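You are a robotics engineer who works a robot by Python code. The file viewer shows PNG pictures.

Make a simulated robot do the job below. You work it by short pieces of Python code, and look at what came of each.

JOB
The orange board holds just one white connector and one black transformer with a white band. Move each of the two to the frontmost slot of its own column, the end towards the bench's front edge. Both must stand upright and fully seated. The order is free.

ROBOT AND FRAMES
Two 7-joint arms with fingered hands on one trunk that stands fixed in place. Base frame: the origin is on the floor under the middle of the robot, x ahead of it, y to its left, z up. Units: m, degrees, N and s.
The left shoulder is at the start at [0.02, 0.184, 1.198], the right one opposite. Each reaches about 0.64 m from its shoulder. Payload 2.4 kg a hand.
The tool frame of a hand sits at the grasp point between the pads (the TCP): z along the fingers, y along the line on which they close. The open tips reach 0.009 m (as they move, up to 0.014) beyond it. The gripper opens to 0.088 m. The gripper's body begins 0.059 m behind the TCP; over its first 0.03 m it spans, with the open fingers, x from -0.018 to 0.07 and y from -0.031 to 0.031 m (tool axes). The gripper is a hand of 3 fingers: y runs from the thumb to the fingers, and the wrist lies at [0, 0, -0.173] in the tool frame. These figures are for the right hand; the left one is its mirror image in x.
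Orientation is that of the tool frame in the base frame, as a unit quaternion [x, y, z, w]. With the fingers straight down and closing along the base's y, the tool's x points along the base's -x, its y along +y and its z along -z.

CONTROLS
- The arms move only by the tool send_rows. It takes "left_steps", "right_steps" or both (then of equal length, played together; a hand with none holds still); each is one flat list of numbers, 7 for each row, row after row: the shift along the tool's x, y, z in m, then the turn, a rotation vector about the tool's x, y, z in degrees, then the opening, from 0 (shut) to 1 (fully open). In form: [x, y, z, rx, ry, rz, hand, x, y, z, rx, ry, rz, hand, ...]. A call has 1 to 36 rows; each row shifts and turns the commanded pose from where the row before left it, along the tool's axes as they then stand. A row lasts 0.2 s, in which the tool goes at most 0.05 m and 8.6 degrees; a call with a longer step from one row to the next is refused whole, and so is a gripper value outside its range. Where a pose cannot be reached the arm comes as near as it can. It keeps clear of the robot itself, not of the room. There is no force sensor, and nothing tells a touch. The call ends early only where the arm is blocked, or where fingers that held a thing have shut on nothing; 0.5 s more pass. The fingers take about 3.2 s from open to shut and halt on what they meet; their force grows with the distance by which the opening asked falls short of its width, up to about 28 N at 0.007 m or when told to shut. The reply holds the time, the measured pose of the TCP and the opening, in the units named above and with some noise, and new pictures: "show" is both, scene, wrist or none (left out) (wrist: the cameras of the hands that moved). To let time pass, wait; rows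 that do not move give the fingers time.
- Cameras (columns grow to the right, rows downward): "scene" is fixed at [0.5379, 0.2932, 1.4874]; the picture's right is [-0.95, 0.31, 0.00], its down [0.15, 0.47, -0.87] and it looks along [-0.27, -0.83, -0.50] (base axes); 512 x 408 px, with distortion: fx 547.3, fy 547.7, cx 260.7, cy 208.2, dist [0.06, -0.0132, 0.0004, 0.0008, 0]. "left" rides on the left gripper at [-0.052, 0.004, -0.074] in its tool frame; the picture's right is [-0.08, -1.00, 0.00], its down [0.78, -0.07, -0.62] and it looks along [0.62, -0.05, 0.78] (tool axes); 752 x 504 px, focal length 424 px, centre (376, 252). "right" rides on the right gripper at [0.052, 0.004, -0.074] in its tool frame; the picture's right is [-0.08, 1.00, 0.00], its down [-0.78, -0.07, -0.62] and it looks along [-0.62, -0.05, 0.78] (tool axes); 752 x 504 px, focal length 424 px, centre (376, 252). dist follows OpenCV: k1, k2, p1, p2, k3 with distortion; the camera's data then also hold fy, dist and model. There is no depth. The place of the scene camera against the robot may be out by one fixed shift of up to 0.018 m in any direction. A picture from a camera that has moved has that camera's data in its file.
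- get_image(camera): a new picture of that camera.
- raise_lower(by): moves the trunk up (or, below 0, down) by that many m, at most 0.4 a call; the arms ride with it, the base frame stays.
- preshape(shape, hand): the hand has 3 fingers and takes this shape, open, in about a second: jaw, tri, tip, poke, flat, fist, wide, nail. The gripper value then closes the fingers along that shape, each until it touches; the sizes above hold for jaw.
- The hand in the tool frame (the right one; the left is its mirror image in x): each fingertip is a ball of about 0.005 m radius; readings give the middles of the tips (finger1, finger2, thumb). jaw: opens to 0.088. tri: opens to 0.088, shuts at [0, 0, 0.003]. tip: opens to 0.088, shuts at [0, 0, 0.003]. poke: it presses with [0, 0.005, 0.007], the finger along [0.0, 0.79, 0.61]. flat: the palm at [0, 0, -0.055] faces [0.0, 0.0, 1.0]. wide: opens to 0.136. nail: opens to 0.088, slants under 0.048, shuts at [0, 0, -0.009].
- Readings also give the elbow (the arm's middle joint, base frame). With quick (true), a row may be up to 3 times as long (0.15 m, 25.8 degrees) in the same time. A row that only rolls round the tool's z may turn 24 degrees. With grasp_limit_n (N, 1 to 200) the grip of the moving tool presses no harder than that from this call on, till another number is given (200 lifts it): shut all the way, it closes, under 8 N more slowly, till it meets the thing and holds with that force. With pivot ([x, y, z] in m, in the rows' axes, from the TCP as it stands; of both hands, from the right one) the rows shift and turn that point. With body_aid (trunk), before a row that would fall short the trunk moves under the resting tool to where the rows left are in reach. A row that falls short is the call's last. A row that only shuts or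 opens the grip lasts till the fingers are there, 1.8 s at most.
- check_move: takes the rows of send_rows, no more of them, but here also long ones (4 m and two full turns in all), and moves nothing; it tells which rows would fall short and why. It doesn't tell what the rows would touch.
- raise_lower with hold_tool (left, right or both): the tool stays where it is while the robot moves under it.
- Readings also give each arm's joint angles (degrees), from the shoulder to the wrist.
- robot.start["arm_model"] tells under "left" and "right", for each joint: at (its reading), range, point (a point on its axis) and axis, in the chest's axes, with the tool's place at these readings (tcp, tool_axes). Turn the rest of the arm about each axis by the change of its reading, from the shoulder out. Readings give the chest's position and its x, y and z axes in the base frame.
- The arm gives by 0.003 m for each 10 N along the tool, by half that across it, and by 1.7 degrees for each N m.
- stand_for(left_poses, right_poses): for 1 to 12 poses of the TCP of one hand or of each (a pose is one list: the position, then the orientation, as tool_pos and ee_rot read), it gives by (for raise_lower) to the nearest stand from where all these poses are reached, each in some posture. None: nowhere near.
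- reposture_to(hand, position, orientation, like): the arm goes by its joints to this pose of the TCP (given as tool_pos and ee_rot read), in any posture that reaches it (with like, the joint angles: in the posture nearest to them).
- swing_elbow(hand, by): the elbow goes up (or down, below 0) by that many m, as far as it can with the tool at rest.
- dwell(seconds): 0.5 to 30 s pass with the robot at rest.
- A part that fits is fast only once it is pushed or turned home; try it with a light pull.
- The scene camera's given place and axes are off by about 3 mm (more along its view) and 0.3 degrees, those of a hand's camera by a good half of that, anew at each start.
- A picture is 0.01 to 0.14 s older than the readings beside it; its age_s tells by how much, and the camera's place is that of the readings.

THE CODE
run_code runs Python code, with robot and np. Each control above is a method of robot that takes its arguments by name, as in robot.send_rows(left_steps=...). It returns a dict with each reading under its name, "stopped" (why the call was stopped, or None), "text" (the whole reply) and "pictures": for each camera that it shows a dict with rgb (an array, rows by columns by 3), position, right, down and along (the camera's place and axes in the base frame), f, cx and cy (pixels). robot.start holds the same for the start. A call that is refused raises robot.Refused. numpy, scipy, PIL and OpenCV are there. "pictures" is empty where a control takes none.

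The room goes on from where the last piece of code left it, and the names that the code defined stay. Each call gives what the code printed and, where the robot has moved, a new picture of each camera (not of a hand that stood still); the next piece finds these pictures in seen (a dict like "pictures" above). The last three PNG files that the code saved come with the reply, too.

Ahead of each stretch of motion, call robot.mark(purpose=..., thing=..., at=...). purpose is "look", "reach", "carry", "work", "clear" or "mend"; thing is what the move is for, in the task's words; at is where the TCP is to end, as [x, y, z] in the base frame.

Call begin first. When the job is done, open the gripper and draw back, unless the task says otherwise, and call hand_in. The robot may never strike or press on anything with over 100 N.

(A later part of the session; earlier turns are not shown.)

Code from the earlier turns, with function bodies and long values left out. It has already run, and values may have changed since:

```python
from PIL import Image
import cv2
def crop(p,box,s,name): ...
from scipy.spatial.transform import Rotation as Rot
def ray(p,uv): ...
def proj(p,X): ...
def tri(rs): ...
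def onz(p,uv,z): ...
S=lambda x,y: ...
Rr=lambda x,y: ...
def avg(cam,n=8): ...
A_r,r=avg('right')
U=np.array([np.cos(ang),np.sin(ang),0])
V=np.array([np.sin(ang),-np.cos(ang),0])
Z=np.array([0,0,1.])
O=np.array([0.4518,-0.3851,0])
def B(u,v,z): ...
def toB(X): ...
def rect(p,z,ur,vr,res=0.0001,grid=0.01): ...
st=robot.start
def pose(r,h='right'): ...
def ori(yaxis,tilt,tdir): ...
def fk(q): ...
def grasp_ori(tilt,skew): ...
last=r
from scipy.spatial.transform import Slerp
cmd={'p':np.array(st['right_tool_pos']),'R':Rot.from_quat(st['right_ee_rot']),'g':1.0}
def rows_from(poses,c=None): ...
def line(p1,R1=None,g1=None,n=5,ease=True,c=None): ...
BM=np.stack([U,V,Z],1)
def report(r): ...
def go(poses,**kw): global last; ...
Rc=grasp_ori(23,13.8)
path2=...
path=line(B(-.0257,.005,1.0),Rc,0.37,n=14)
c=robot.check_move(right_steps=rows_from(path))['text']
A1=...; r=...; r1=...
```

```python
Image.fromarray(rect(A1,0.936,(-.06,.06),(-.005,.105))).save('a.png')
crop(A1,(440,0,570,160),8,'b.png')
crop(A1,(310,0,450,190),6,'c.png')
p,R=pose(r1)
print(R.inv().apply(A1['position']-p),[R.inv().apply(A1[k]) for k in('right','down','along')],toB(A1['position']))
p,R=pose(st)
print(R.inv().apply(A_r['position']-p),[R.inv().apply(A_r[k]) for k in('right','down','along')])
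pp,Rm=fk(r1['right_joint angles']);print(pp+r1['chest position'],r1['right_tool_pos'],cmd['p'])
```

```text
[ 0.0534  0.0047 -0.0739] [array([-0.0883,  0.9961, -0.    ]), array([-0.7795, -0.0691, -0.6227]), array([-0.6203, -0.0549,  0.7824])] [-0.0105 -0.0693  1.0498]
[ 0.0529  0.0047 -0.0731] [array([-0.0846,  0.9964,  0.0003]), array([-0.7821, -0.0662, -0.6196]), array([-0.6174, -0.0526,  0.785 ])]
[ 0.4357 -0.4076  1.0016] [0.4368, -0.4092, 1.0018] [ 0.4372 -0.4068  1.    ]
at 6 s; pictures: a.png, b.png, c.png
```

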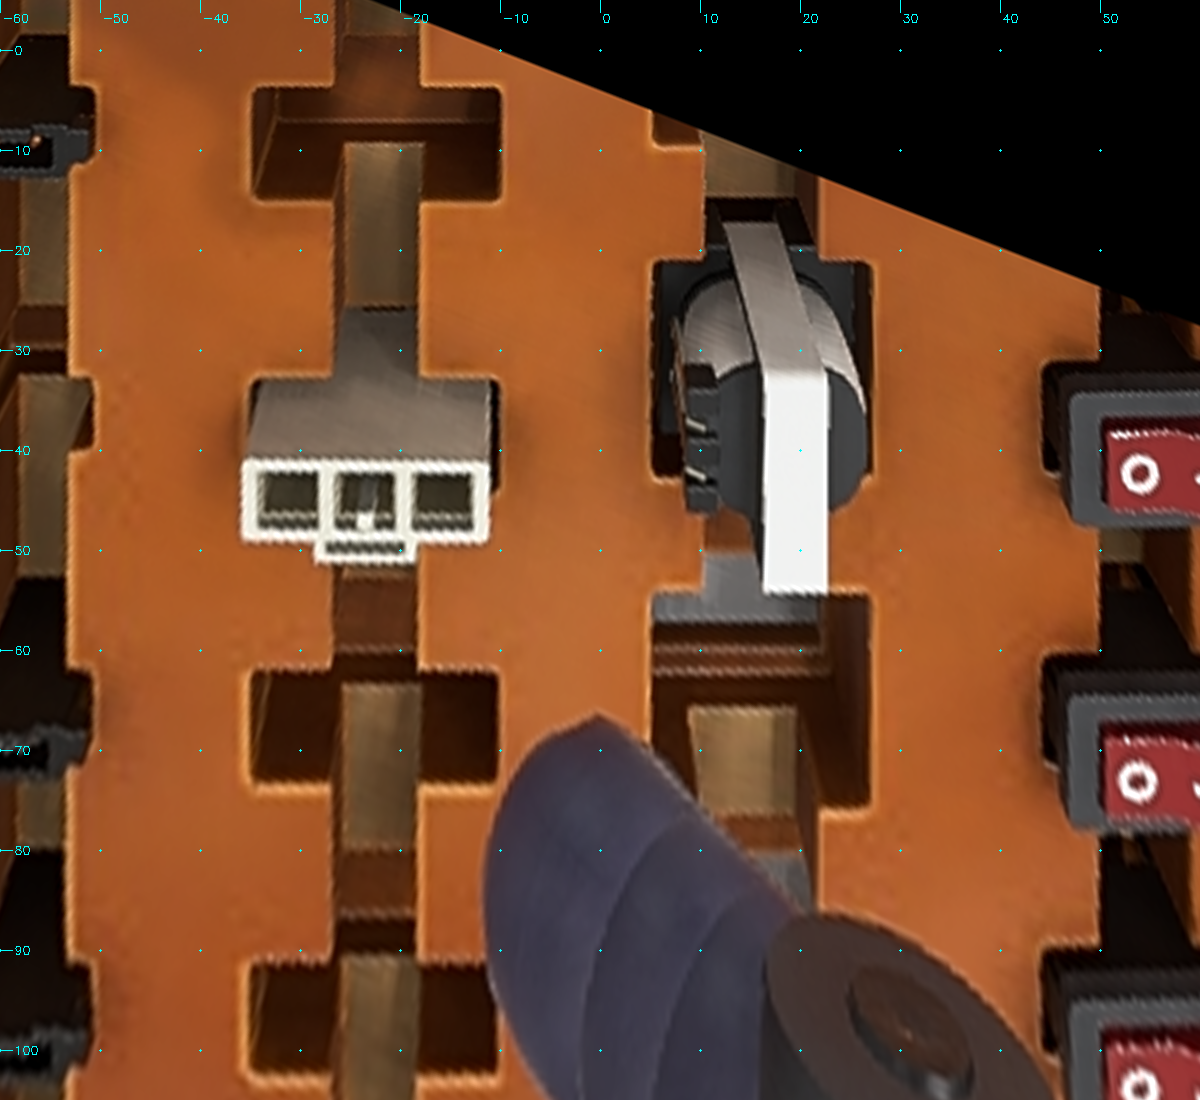

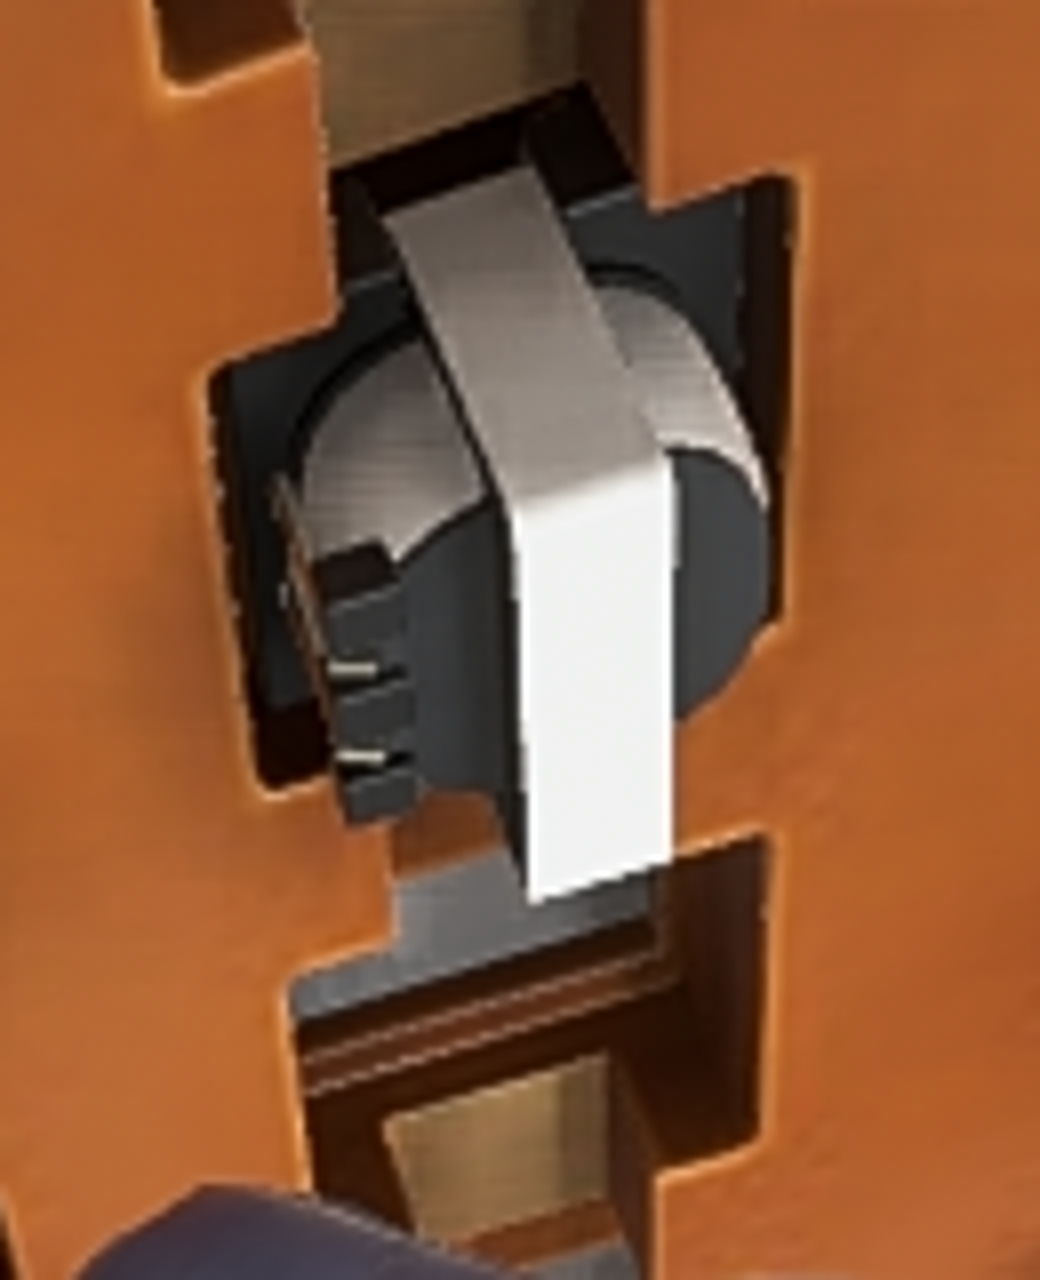

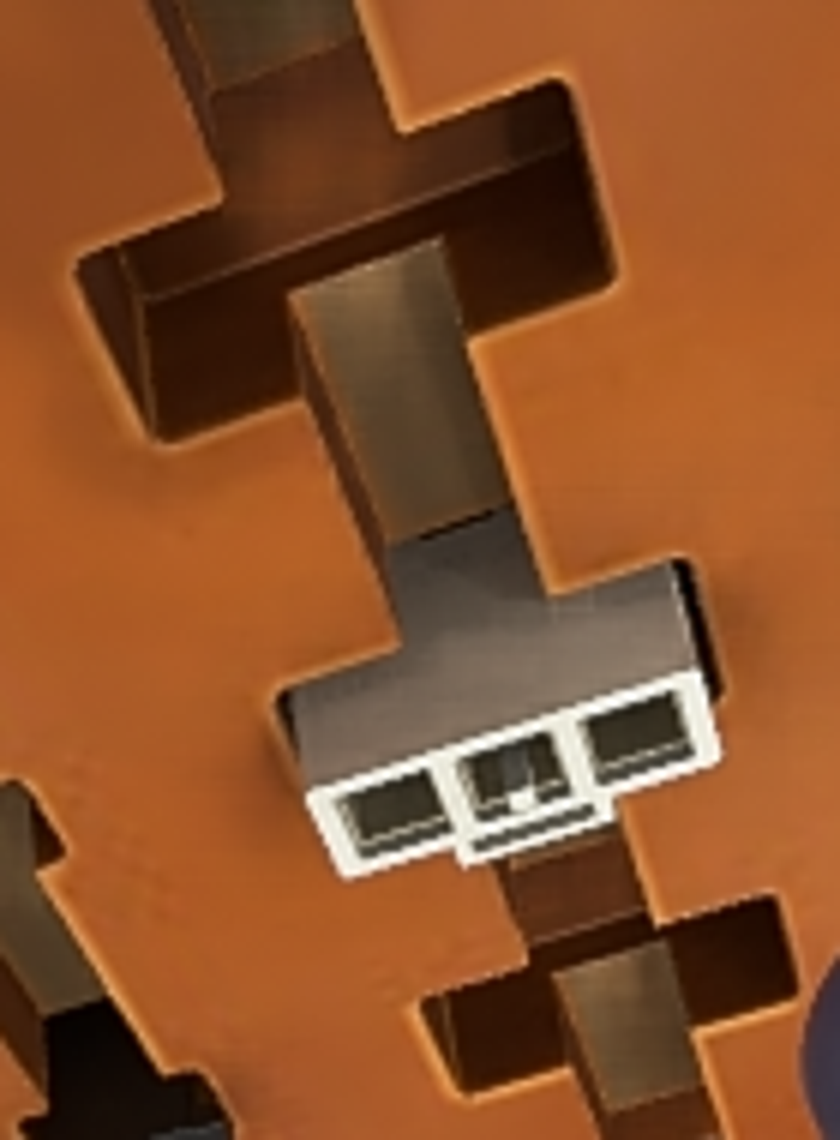

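```python
def nomcam():
    # nominal camera in the tool frame
    return {'position':np.array([.0525,.0044,-.0737]),'right':np.array([-.0846,.9964,0]),'down':np.array([-.7815,-.0664,-.6204]),'along':np.array([-.6182,-.0525,.7843]),'f':424.,'cx':376.,'cy':252.}
NC=nomcam()
def overlay_tips(P,tips,cam,box,s,name,rad=(.0052,.0052,.0056)):
    im=np.array(Image.fromarray(P['rgb']).crop(box).resize(((box[2]-box[0])*s,(box[3]-box[1])*s),Image.BICUBIC))
    im=np.clip(255*(im/255.)**.7,0,255).astype(np.uint8)
    for t,rr in zip(tips,rad):
        t=np.array(t);d=t-cam['position'];d/=np.linalg.norm(d);a=np.cross(d,[0,1,0]);a/=np.linalg.norm(a);b=np.cross(d,a)
        th=np.linspace(0,2*np.pi,60)
        uv=proj(cam,t+rr*(np.outer(np.cos(th),a)+np.outer(np.sin(th),b)))
        cv2.polylines(im,[np.round((uv-box[:2])*s).astype(np.int32)],True,(255,255,0),1)
    Image.fromarray(im).save(name)
overlay_tips(A1,[[.008,.0208,.0033],[-.008,.0208,.0033],[0,-.0212,.0033]],NC,(190,130,600,320),4,'a.png')
overlay_tips(A_r,[[.008,.049,.0033],[-.008,.049,.0033],[0,-.0497,.0033]],NC,(550,120,720,290),6,'b.png')
overlay_tips(A_r,[[.008,.049,.0033],[-.008,.049,.0033],[0,-.0497,.0033]],NC,(50,180,220,350),6,'c.png')
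```

```text
at 6 s; pictures: a.png, b.png, c.png
```

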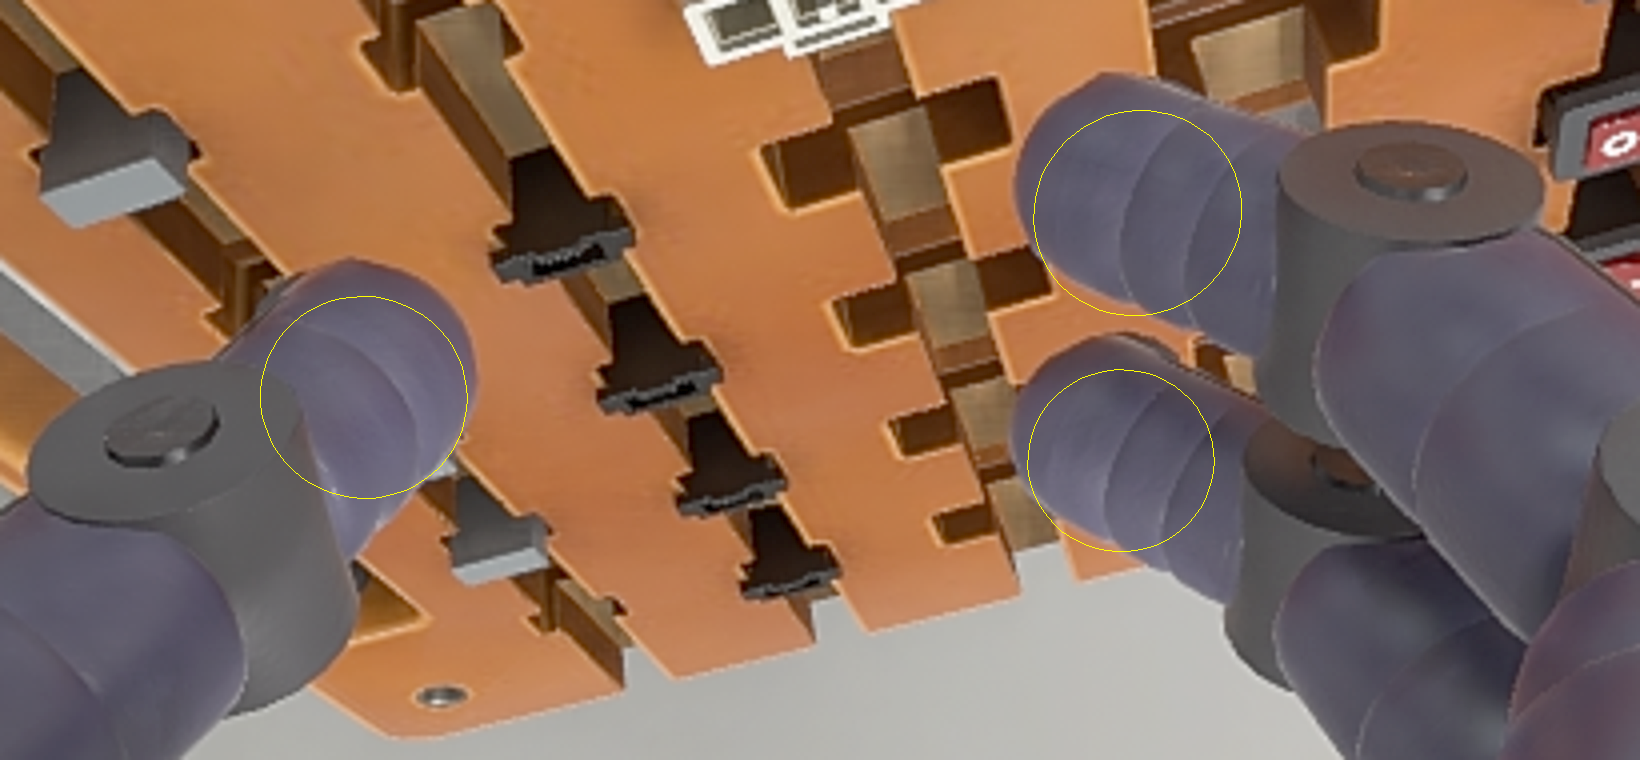

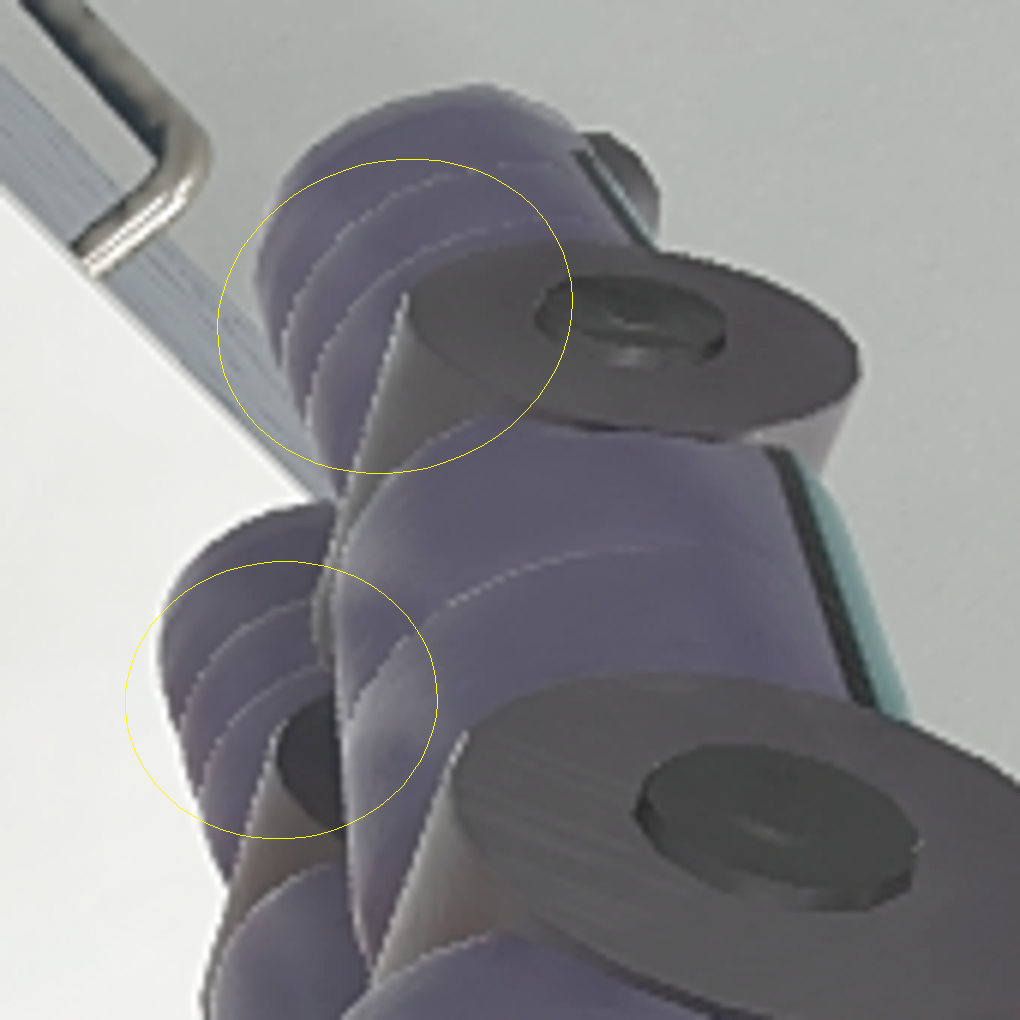

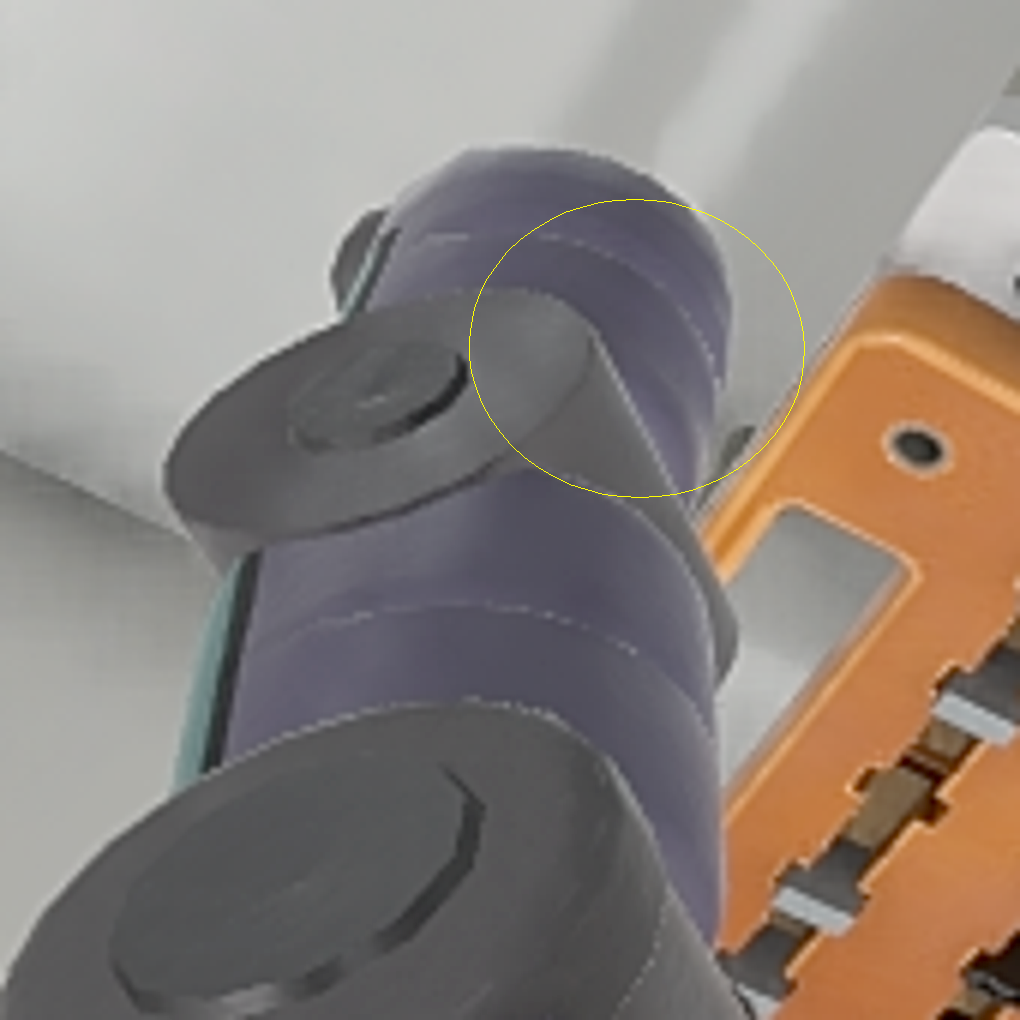

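```python
S1,_=avg('scene',12)
Image.fromarray(rect(A_r,0.936,(-.15,.15),(-.03,.2),res=.0002,grid=.02)).save('a.png')
Image.fromarray(rect(A1,0.936,(-.15,.15),(-.03,.2),res=.0002,grid=.02)).save('b.png')
crop(S1,(135,205,245,315),10,'c.png')
```

```text
at 6 s; pictures: a.png, b.png, c.png
```

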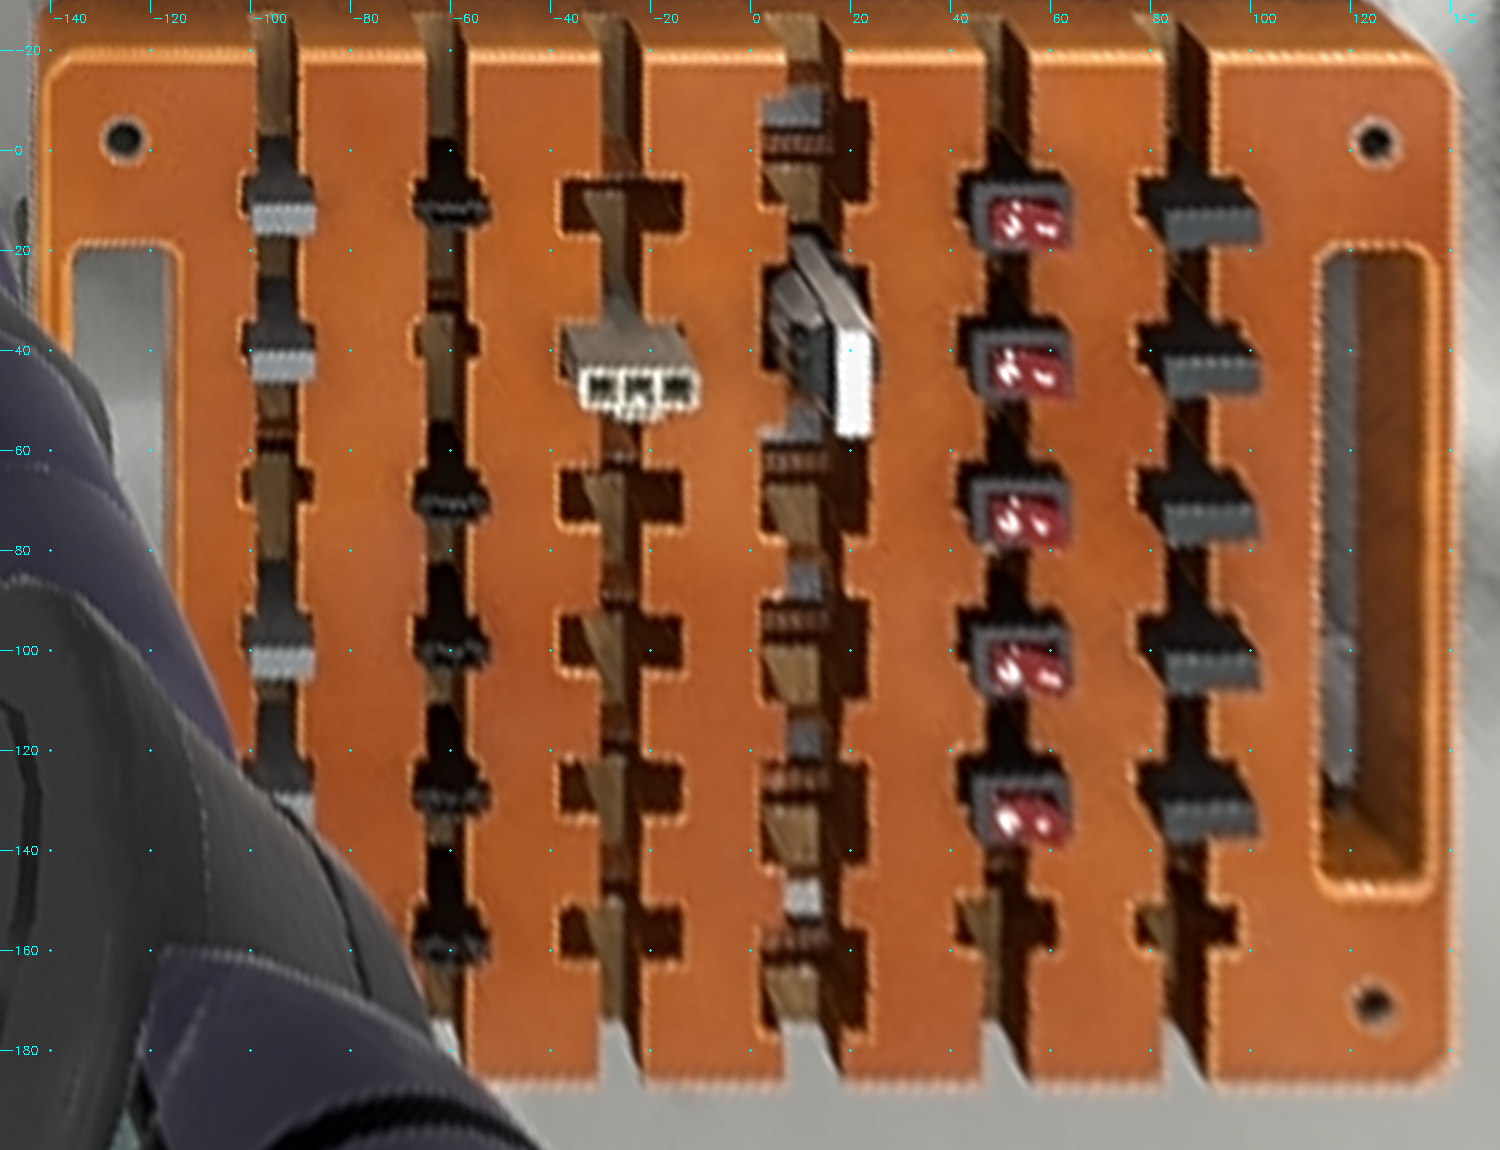

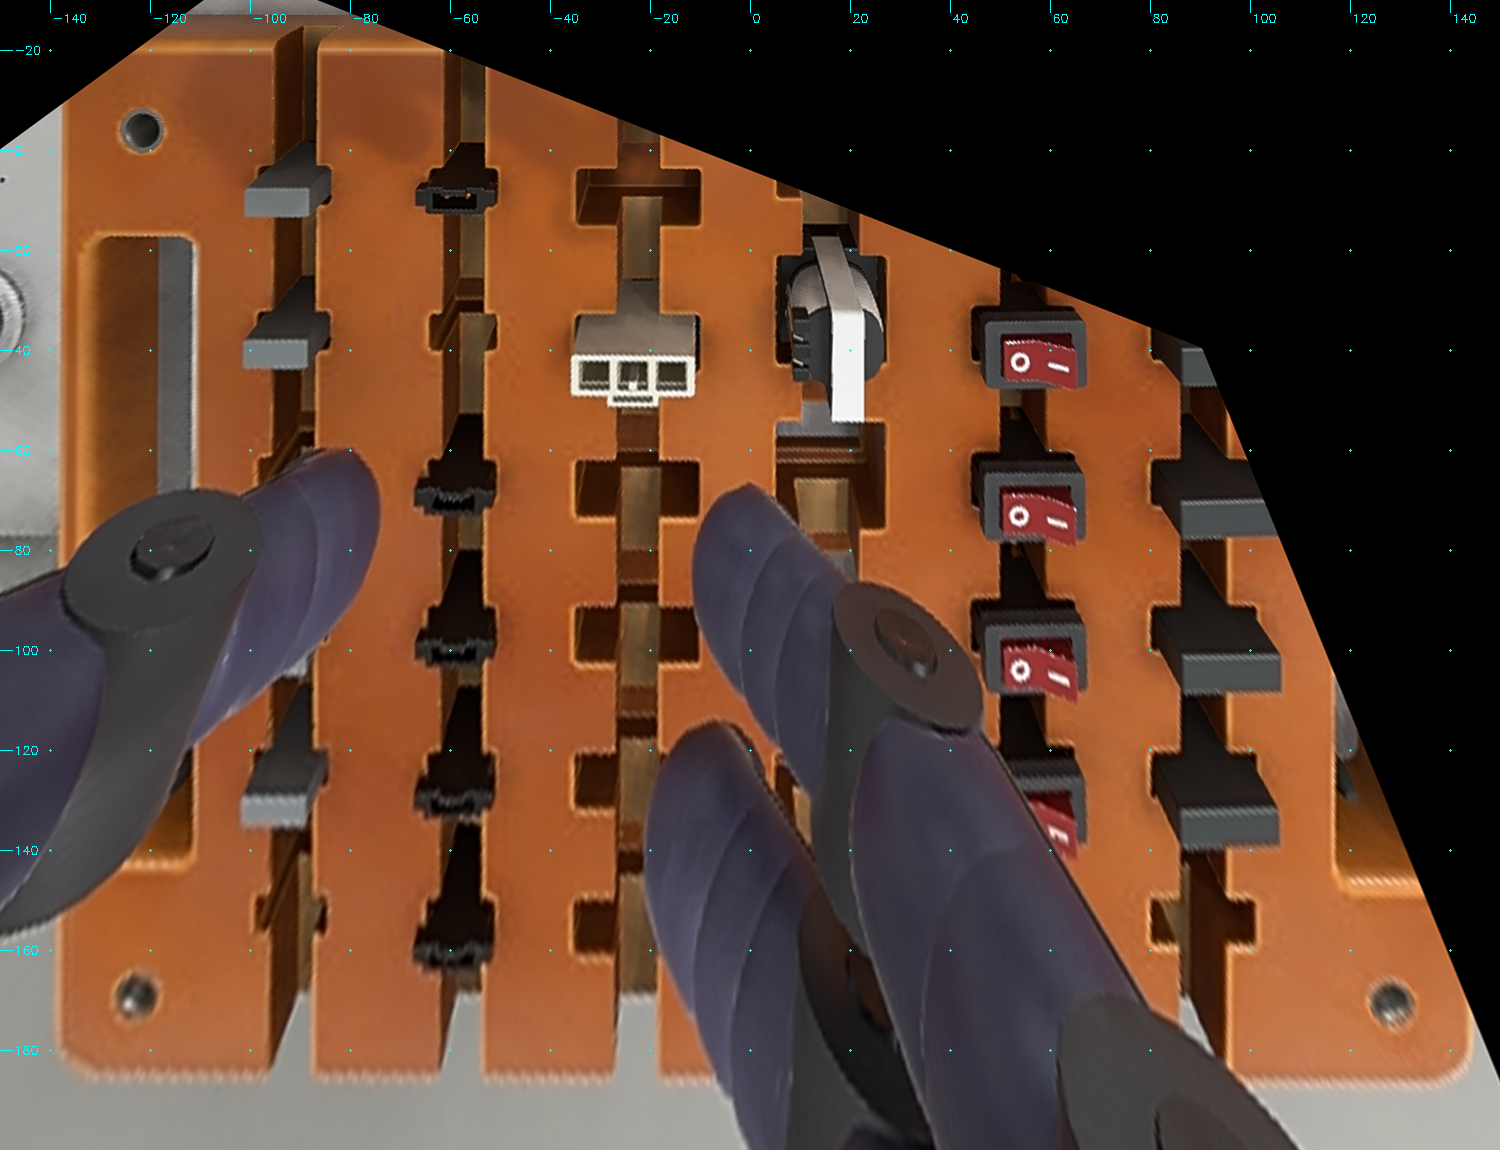

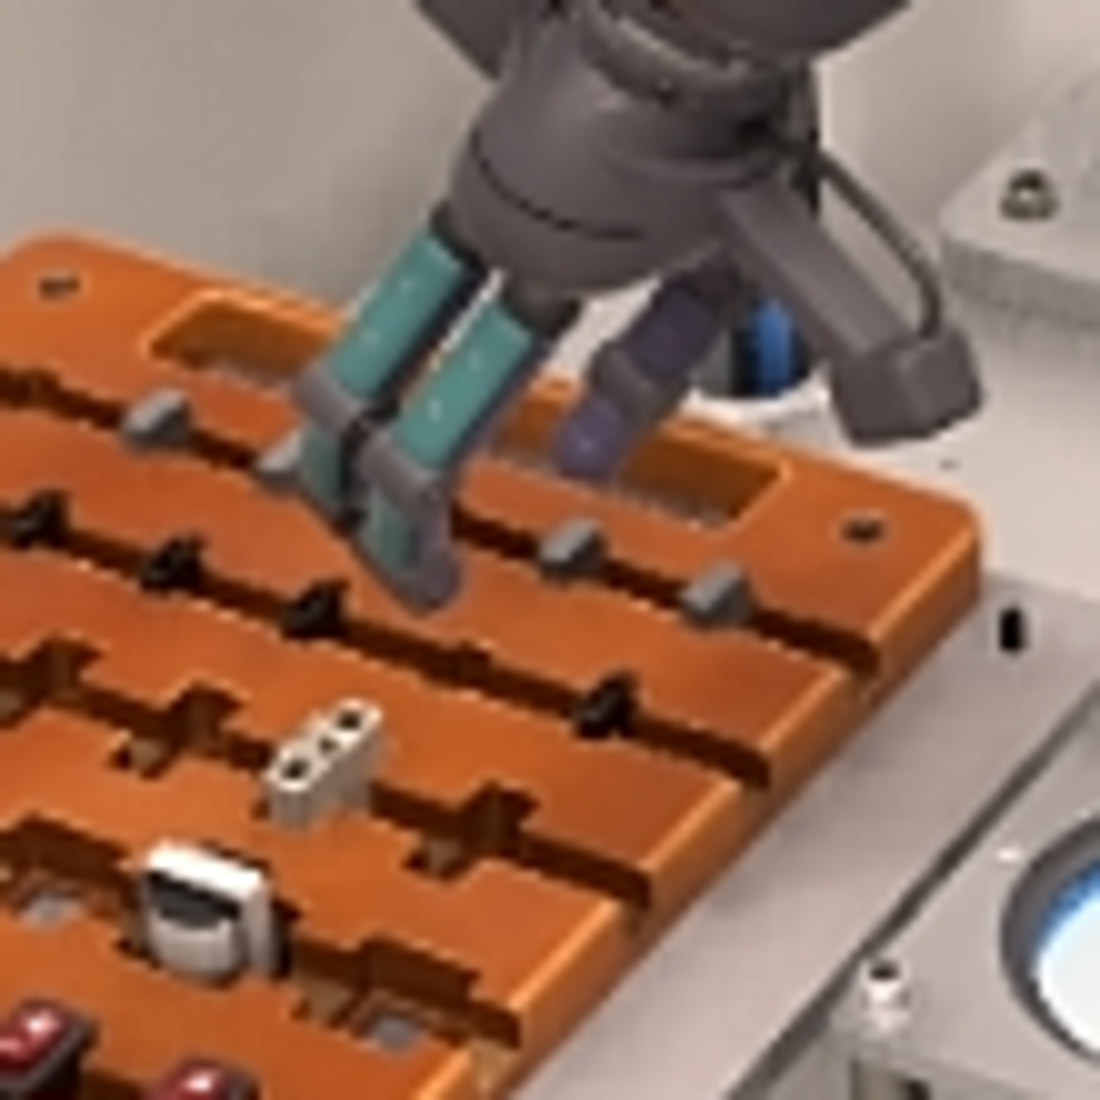

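```python
from scipy.optimize import least_squares
from scipy.ndimage import map_coordinates,gaussian_filter1d
ZB=.936
def Kw(P): # board mm -> model world
    P=np.atleast_2d(P)/1000.; return O+P@BM.T+ZB*Z
def wK(X): return ((X-O-ZB*Z)@BM)*1000
par=dict(uc=-22.45,hc=12.45,gc=4.3,vc=9.2,lc=5.6,pc=29.2,ut=16.05,ht=11.,gt=5.7,vt=-1.2,lt=10.8,pt=33.1,u1=-91.,u2=-57.,u5=54.5,u6=90.7,g=4.3)
def edges(q):
    E=[]
    for u,h,g,v0,l,pi in ((q['uc'],q['hc'],q['gc'],q['vc'],q['lc'],q['pc']),(q['ut'],q['ht'],q['gt'],q['vt'],q['lt'],q['pt'])):
        for i in range(6):
            v=v0+i*pi
            for s in (-1,1):
                for a in np.linspace(-.7,.7,6): E.append((u+s*h,v+a*l,s,0))
                for t in (-1,1):
                    for a in np.linspace(.25,.72,5): E.append((u+s*(g+a*(h-g)),v+t*l,0,t))
                for a in np.linspace(.15,.85,5):
                    E.append((u+s*g,v+l+a*(pi-2*l),s,0))
    for s in(-1,1):
        for v in np.arange(-16,2,3.): E.append((q['uc']+s*q['gc'],v,s,0))
    for u in (q['u1'],q['u2'],q['u5'],q['u6']):
        for s in (-1,1):
            for v in [-16,-12,-8,-4]+[x+29.2*i for i in range(6) for x in (24,26,28)]: E.append((u+s*q['g'],v,s,0))
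    return np.array(E)
def moved(P,x):
    Q=dict(P);R=Rot.from_rotvec(np.radians(x[3:6]))
    Q['position']=P['position']+np.array(x[:3])/1000
    for k in('right','down','along'):Q[k]=R.apply(P[k])
    return Q
def ortho(P):
    Q=dict(P);m=Rot.from_matrix(np.stack([P['right'],P['down'],P['along']],1)).as_matrix()
    Q['right'],Q['down'],Q['along']=m.T;return Q
def eproj(P,E):
    z=np.zeros(len(E))
    a=proj(P,Kw(np.c_[E[:,:2],z]));t=proj(P,Kw(np.c_[E[:,0]-E[:,3]*.1,E[:,1]+E[:,2]*.1,z]))-a
    o=proj(P,Kw(np.c_[E[:,:2]+E[:,2:]*.1,z]))-a
    n=np.c_[t[:,1],-t[:,0]];n/=np.linalg.norm(n,axis=1)[:,None];n*=np.sign((n*o).sum(1))[:,None]
    return a,n
def measure(P,E,w):
    im=P['rgb'].astype(float);F=im[...,0];G=im[...,0]-im[...,2]
    a,n=eproj(P,E);s=np.arange(-w-3,w+3.01,.25);H,W=F.shape
    pts=a[:,None]+n[:,None]*s[None,:,None]
    f=map_coordinates(F,[pts[...,1],pts[...,0]],order=1);g=map_coordinates(G,[pts[...,1],pts[...,0]],order=1)
    d=gaussian_filter1d(f,2.5,axis=1,order=1);d[:,:12]=0;d[:,-12:]=0
    j=np.clip(d.argmax(1),12,len(s)-13);i=np.arange(len(E))
    den=d[i,j-1]-2*d[i,j]+d[i,j+1];off=np.where(den<0,.5*(d[i,j-1]-d[i,j+1])/np.where(den<0,den,1),0)
    ok=(j>12)&(j<len(s)-13)&(f[i,j+7]-f[i,j-7]>40)&(g[i,j+10]>85)&(f[i,j+10]>125)&(a[:,0]>w+4)&(a[:,0]<W-w-4)&(a[:,1]>w+4)&(a[:,1]<H-w-4)
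    return a+n*(s[j]+off*.25)[:,None],ok
def register(P,init=(0,0,0),ws=(6,3,2,2),verbose=True):
    P=ortho(P);E=edges(par);x=np.r_[BM@np.array(init,float),0,0,0]
    for w in ws:
        m,ok=measure(moved(P,x),E,w)
        def res(x):
            a,n=eproj(moved(P,x),E);return np.r_[((m-a)*n).sum(1)[ok],x[3:]*1.0]
        x=least_squares(res,x,loss='cauchy',f_scale=max(.3,w/6)).x
    if verbose: print('reg shift',x[:3]@BM,'rot',x[3:]@BM,'n',ok.sum(),'mad',np.median(abs(res(x))))
    Q=moved(P,x);Q['x']=x;return Q
G1=register(A1);G0=register(A_r,(3.2,-2,0),(3,2,2));GS=register(S1,(4.3,-5.8,0),(2,1.5,1.5))
keys=[k for k in par if k not in('uc','vc','pc')]
for it in range(2):
    ms=[measure(G,edges(par),2) for G in (G1,G0)]
    def res(x):
        q=dict(par);q.update(zip(keys,x[12:]));E=edges(q);out=[]
        for i,G in enumerate((G1,G0)):
            a,n=eproj(moved(G,x[6*i:6*i+6]),E);out.append(((ms[i][0]-a)*n).sum(1)[ms[i][1]])
        return np.concatenate(out)
    x=least_squares(res,np.r_[np.zeros(12),[par[k] for k in keys]],loss='cauchy',f_scale=.3).x
    par.update(zip(keys,x[12:]));G1=moved(G1,x[:6]);G0=moved(G0,x[6:12])
print({k:round(float(v),2) for k,v in par.items()})
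G1=register(A1);G0=register(A_r,(3.2,-2,0),(3,2,2));GS=register(S1,(4.3,-5.8,0),(2,1.5,1.5))
NC=ortho(NC)
def tool_from_cam(G,C=None):
    C=C or NC
    R=Rot.from_matrix(np.stack([G['right'],G['down'],G['along']],1)@np.stack([C['right'],C['down'],C['along']],0))
    return G['position']-R.apply(C['position']),R
p,R=tool_from_cam(G1);print(wK(p),np.degrees((R*Rc.inv()).as_rotvec())@BM)
tips=np.array([[.008,.0208,.0033],[-.008,.0208,.0033],[0,-.0212,.0033]])
overlay_tips(S1,list(p+R.apply(tips))+[G1['position']],GS,(155,225,240,280),16,'a.png',rad=(.0052,.0052,.0056,.002))
```

```text
reg shift [-0.6983  0.19   -0.1258] rot [0.0198 0.1831 0.188 ] n 388 mad 0.21531833972901632
reg shift [ 3.4588 -2.5475 -3.2539] rot [-0.3401  0.1534 -0.0811] n 598 mad 0.20538411935501766
reg shift [-2.9309 -2.3402 -2.3475] rot [-0.0217  0.2781 -0.0072] n 574 mad 0.15627501088506107
{'uc': -22.45, 'hc': 12.44, 'gc': 4.22, 'vc': 9.2, 'lc': 5.57, 'pc': 29.2, 'ut': 16.25, 'ht': 10.99, 'gt': 5.69, 'vt': -1.5, 'lt': 10.74, 'pt': 33.14, 'u1': -91.42, 'u2': -57.49, 'u5': 54.41, 'u6': 90.57, 'g': 4.15}
reg shift [-0.2082 -0.0498  0.6895] rot [ 0.175  -0.0338  0.1866] n 379 mad 0.1542599438313438
reg shift [ 3.7836 -3.0221 -0.0574] rot [-0.1712 -0.1794  0.0321] n 601 mad 0.1875567252735347
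reg shift [-3.6904 -3.9892 -6.2696] rot [-0.147   0.1022  0.1386] n 570 mad 0.1403618577938095
[-27.3835   5.5326  66.3103] [-0.1074 -0.0361  0.089 ]
at 6 s; pictures: a.png
```

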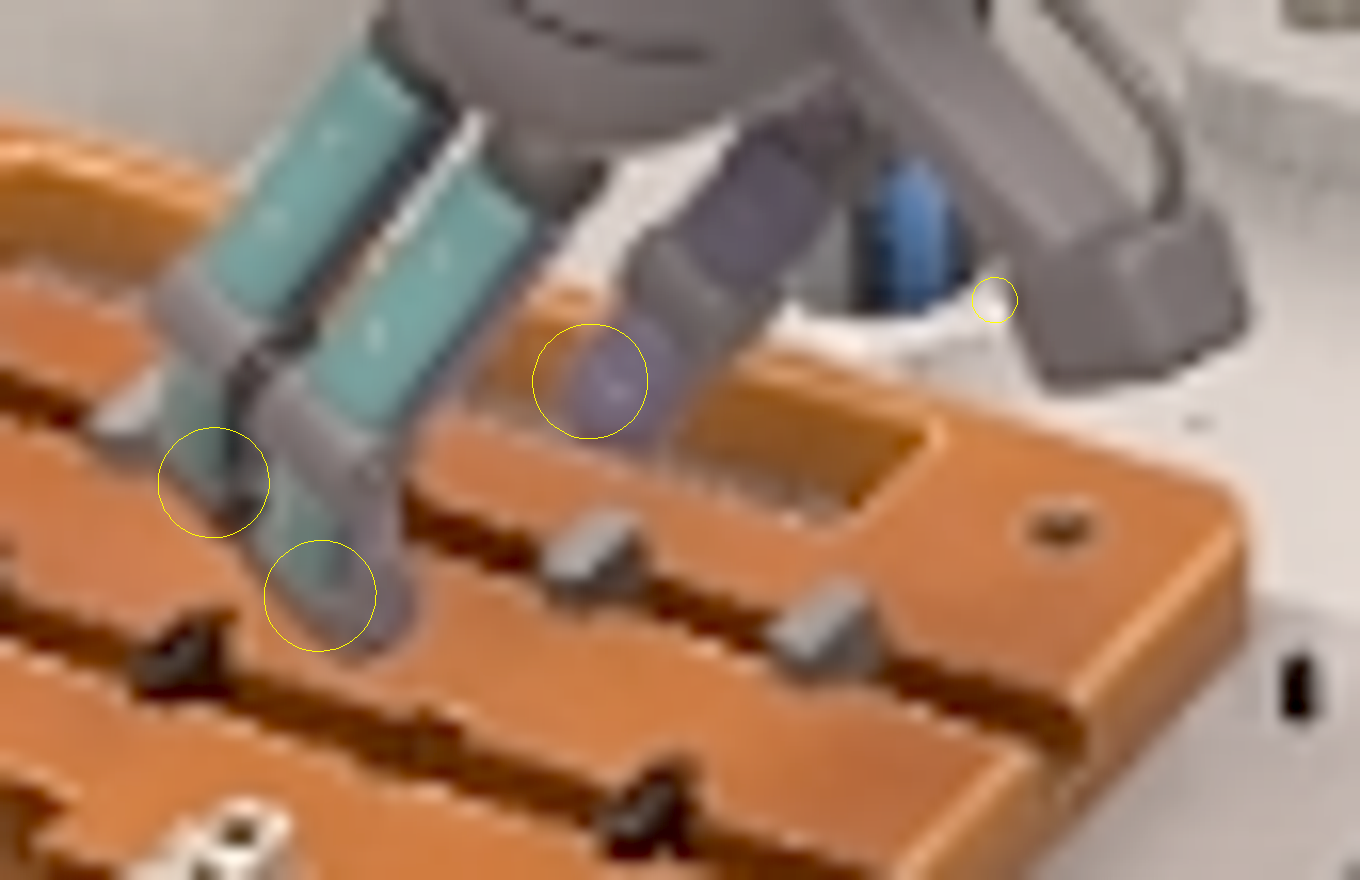

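```python
CC=dict(NC);CC['position']=NC['position']+.0035*NC['along']+.0006*NC['down']
def cp(off,s): return lambda x,y:(off[0]+x/s-.5,off[1]+y/s-.5)
def onK(G,uv,h): return wK(onz(G,uv,ZB+h/1000))
c1=cp((310,0),6);c2=cp((440,0),8);cs=cp((125,262),14)
def T(*pairs):
    Xx,e=tri([ray(G,uv) for G,uv in pairs]);return wK(Xx),round(e[0]*1000,2)
print('conn hole L',T((G1,c1(395,813)),(GS,cs(629,211))))
print('conn hole R',T((G1,c1(636,738)),(GS,cs(553,278))))
print('tr top',T((G1,c2(598,690)),(GS,cs(428,420))))
for h in (7.7,):
    for q in ((306,792),(701,671),(722,757),(345,880),(463,866),(613,820)): print('conn',onK(G1,c1(*q),h))
for h in (12.,):
    for q in ((512,505),(672,455),(672,860),(530,903)): print('tr',onK(G1,c2(*q),h))
def onV(G,uv,v):
    o,d=ray(G,uv);o=wK(o);d=d@BM;return o+d*(v-o[1])/d[1]
def onU(G,uv,u):
    o,d=ray(G,uv);o=wK(o);d=d@BM;return o+d*(u-o[0])/d[0]
print('conn slot floor',onV(G1,c1(143,301),14.8),'groove floor',onV(G1,c1(292,292),14.8))
print('tr slot 3 far wall lines',[onV(G1,c2(*q),75.5) for q in ((385,1115),(480,1035),(480,1005),(480,965))])
for h in (8,9,10):
    print(h,[onK(G1,c2(*q),h).round(1) for q in ((328,612),(398,590),(415,810),(350,825),(770,560),(675,448),(675,722))])
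print('base',[onV(G1,c2(*q),21.6).round(1) for q in ((345,290),(600,203),(385,215),(530,168),(450,130))])
print('base right',[onK(G1,c2(742,250),h) for h in (-1,-2,-3)],'left',[onK(G1,c2(270,705),h) for h in (-1,-2,-3)])
# knuckles in the tool frame
def onx(uv,x):
    o,d=ray(CC,uv);return (o+d*(x-o[0])/d[0])*1000
print('f1 knuckles',onx((542,173),.0145),onx((641,250),.0155),'thumb',onx((230,238),.007),onx((119,320),.008))
```

```text
conn hole L (array([-29.7905,  37.5093,   7.414 ]), np.float64(0.05))
conn hole R (array([-15.4254,  37.7078,   7.475 ]), np.float64(0.11))
tr top (array([16.502 , 30.7521, 12.3311]), np.float64(0.05))
conn [-33.9198  33.5026   7.7   ]
conn [-10.9629  34.0188   7.7   ]
conn [-11.0644  40.8088   7.7   ]
conn [-34.0725  41.0839   7.7   ]
conn [-27.2619  42.9315   7.7   ]
conn [-18.0568  43.028    7.7   ]
tr [13.6778 21.1504 12.    ]
tr [19.3514 21.3075 12.    ]
tr [19.401  41.1502 12.    ]
tr [13.6693 41.0773 12.    ]
conn slot floor [-34.6668  14.8    -11.86  ] groove floor [-26.4707  14.8     -8.133 ]
tr slot 3 far wall lines [array([10.6072, 75.5   , -8.7513]), array([ 16.4935,  75.5   , -12.1117]), array([ 17.024 ,  75.5   , -14.1035]), array([ 17.7394,  75.5   , -16.7895])]
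8 [array([ 7.5, 26.8,  8. ]), array([10.2, 26.8,  8. ]), array([10.2, 38.1,  8. ]), array([ 7.5, 37.8,  8. ]), array([24.3, 31.2,  8. ]), array([20.6, 24.6,  8. ]), array([20.7, 37.9,  8. ])]
9 [array([ 7.4, 25.9,  9. ]), array([10. , 25.9,  9. ]), array([10. , 37.1,  9. ]), array([ 7.3, 36.8,  9. ]), array([23.9, 30.3,  9. ]), array([20.3, 23.7,  9. ]), array([20.4, 36.9,  9. ])]
10 [array([ 7.2, 25. , 10. ]), array([ 9.8, 25. , 10. ]), array([ 9.8, 36.1, 10. ]), array([ 7.2, 35.8, 10. ]), array([23.6, 29.3, 10. ]), array([20. , 22.8, 10. ]), array([20.1, 35.9, 10. ])]
base [array([11.3, 21.6, -2.7]), array([20.9, 21.6, -2.5]), array([13.7, 21.6, -6.1]), array([19.2, 21.6, -5.8]), array([17.1, 21.6, -9.6])]
base right [array([25.7596, 24.4924, -1.    ]), array([26.0751, 25.3049, -2.    ]), array([26.3906, 26.1175, -3.    ])] left [array([ 6.2667, 38.7371, -1.    ]), array([ 6.4134, 39.673 , -2.    ]), array([ 6.5601, 40.6089, -3.    ])]
f1 knuckles [14.5    28.6534 -8.3916] [ 15.5     33.5593 -30.7887] thumb [  7.     -25.7657 -10.0756] [  8.     -36.172  -29.9081]
at 6 s; pictures: none, as the robot has not moved
```

```python
PIN=np.array([.004,0,.0033])
def look(n=6):
    A,_=avg('right',n);G=register(A,ws=(9,5,3,2,2));p,R=tool_from_cam(G,CC)
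    print('pinch K',wK(p+R.apply(PIN)).round(2),'rot vs cmd',(np.degrees((R*cmd['R'].inv()).as_rotvec())@BM).round(2),'K - cmd',(wK(p)-wK(cmd['p'])).round(2))
    G['p'],G['R']=p,R;return G
p,R=tool_from_cam(G1,CC);off=p-cmd['p'];print(wK(p+R.apply(PIN)),off@BM)
def target(K,R,off): return Kw(K)[0]-R.apply(PIN)-off
t=target((-22.5,37.5,17),Rc,off)
r=go(line(t,Rc,0.315,n=7))
G2=look();S2,_=avg('scene',10);GS2=moved(ortho(S2),GS['x'])
w=r['right_grip_width']
def tipsw(w): return np.array([[.008,w/2+.0052,.0033],[-.008,w/2+.0052,.0033],[0,-w/2-.0056,.0033]])
overlay_tips(S2,list(G2['p']+G2['R'].apply(tipsw(w))),GS2,(125,250,205,310),16,'a.png')
overlay_tips(G2,tipsw(w),CC,(190,60,600,320),3,'b.png')
```

```text
[-25.5951   0.0184  62.9495] [-0.0008 -0.0027  0.0035]
t 7.6 stopped None tcpB [-24.8194  44.6184 955.1   ] err [-2.2081  2.1298  1.0543] rot err [-0.1235 -0.0362  0.1153] w 0.0273
 q [106.5, 10.7, -50.0, 45.2, 45.9, -51.2, -74.6] elbow [0.2461, -0.2524, 1.157] chest [-0.0008, 0.0003, 1.1069]
 tips [[0.0081, 0.0185, 0.0038], [-0.0083, 0.0196, 0.0029], [-0.0008, -0.019, 0.0042]]
 tipsB [[-4.9, 42.9, 950.2], [-7.7, 57.4, 957.4], [-43.5, 42.9, 949.8]]
reg shift [-0.9101 -0.4484  1.6228] rot [ 0.0517 -0.0705  0.0431] n 292 mad 0.17376915623808503
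pinch K [-23.08  37.92  16.61] rot vs cmd [-0.21 -0.05  0.19] K - cmd [-1.41 -2.29  3.13]
at 8 s; pictures: scene, right, a.png, b.png
```

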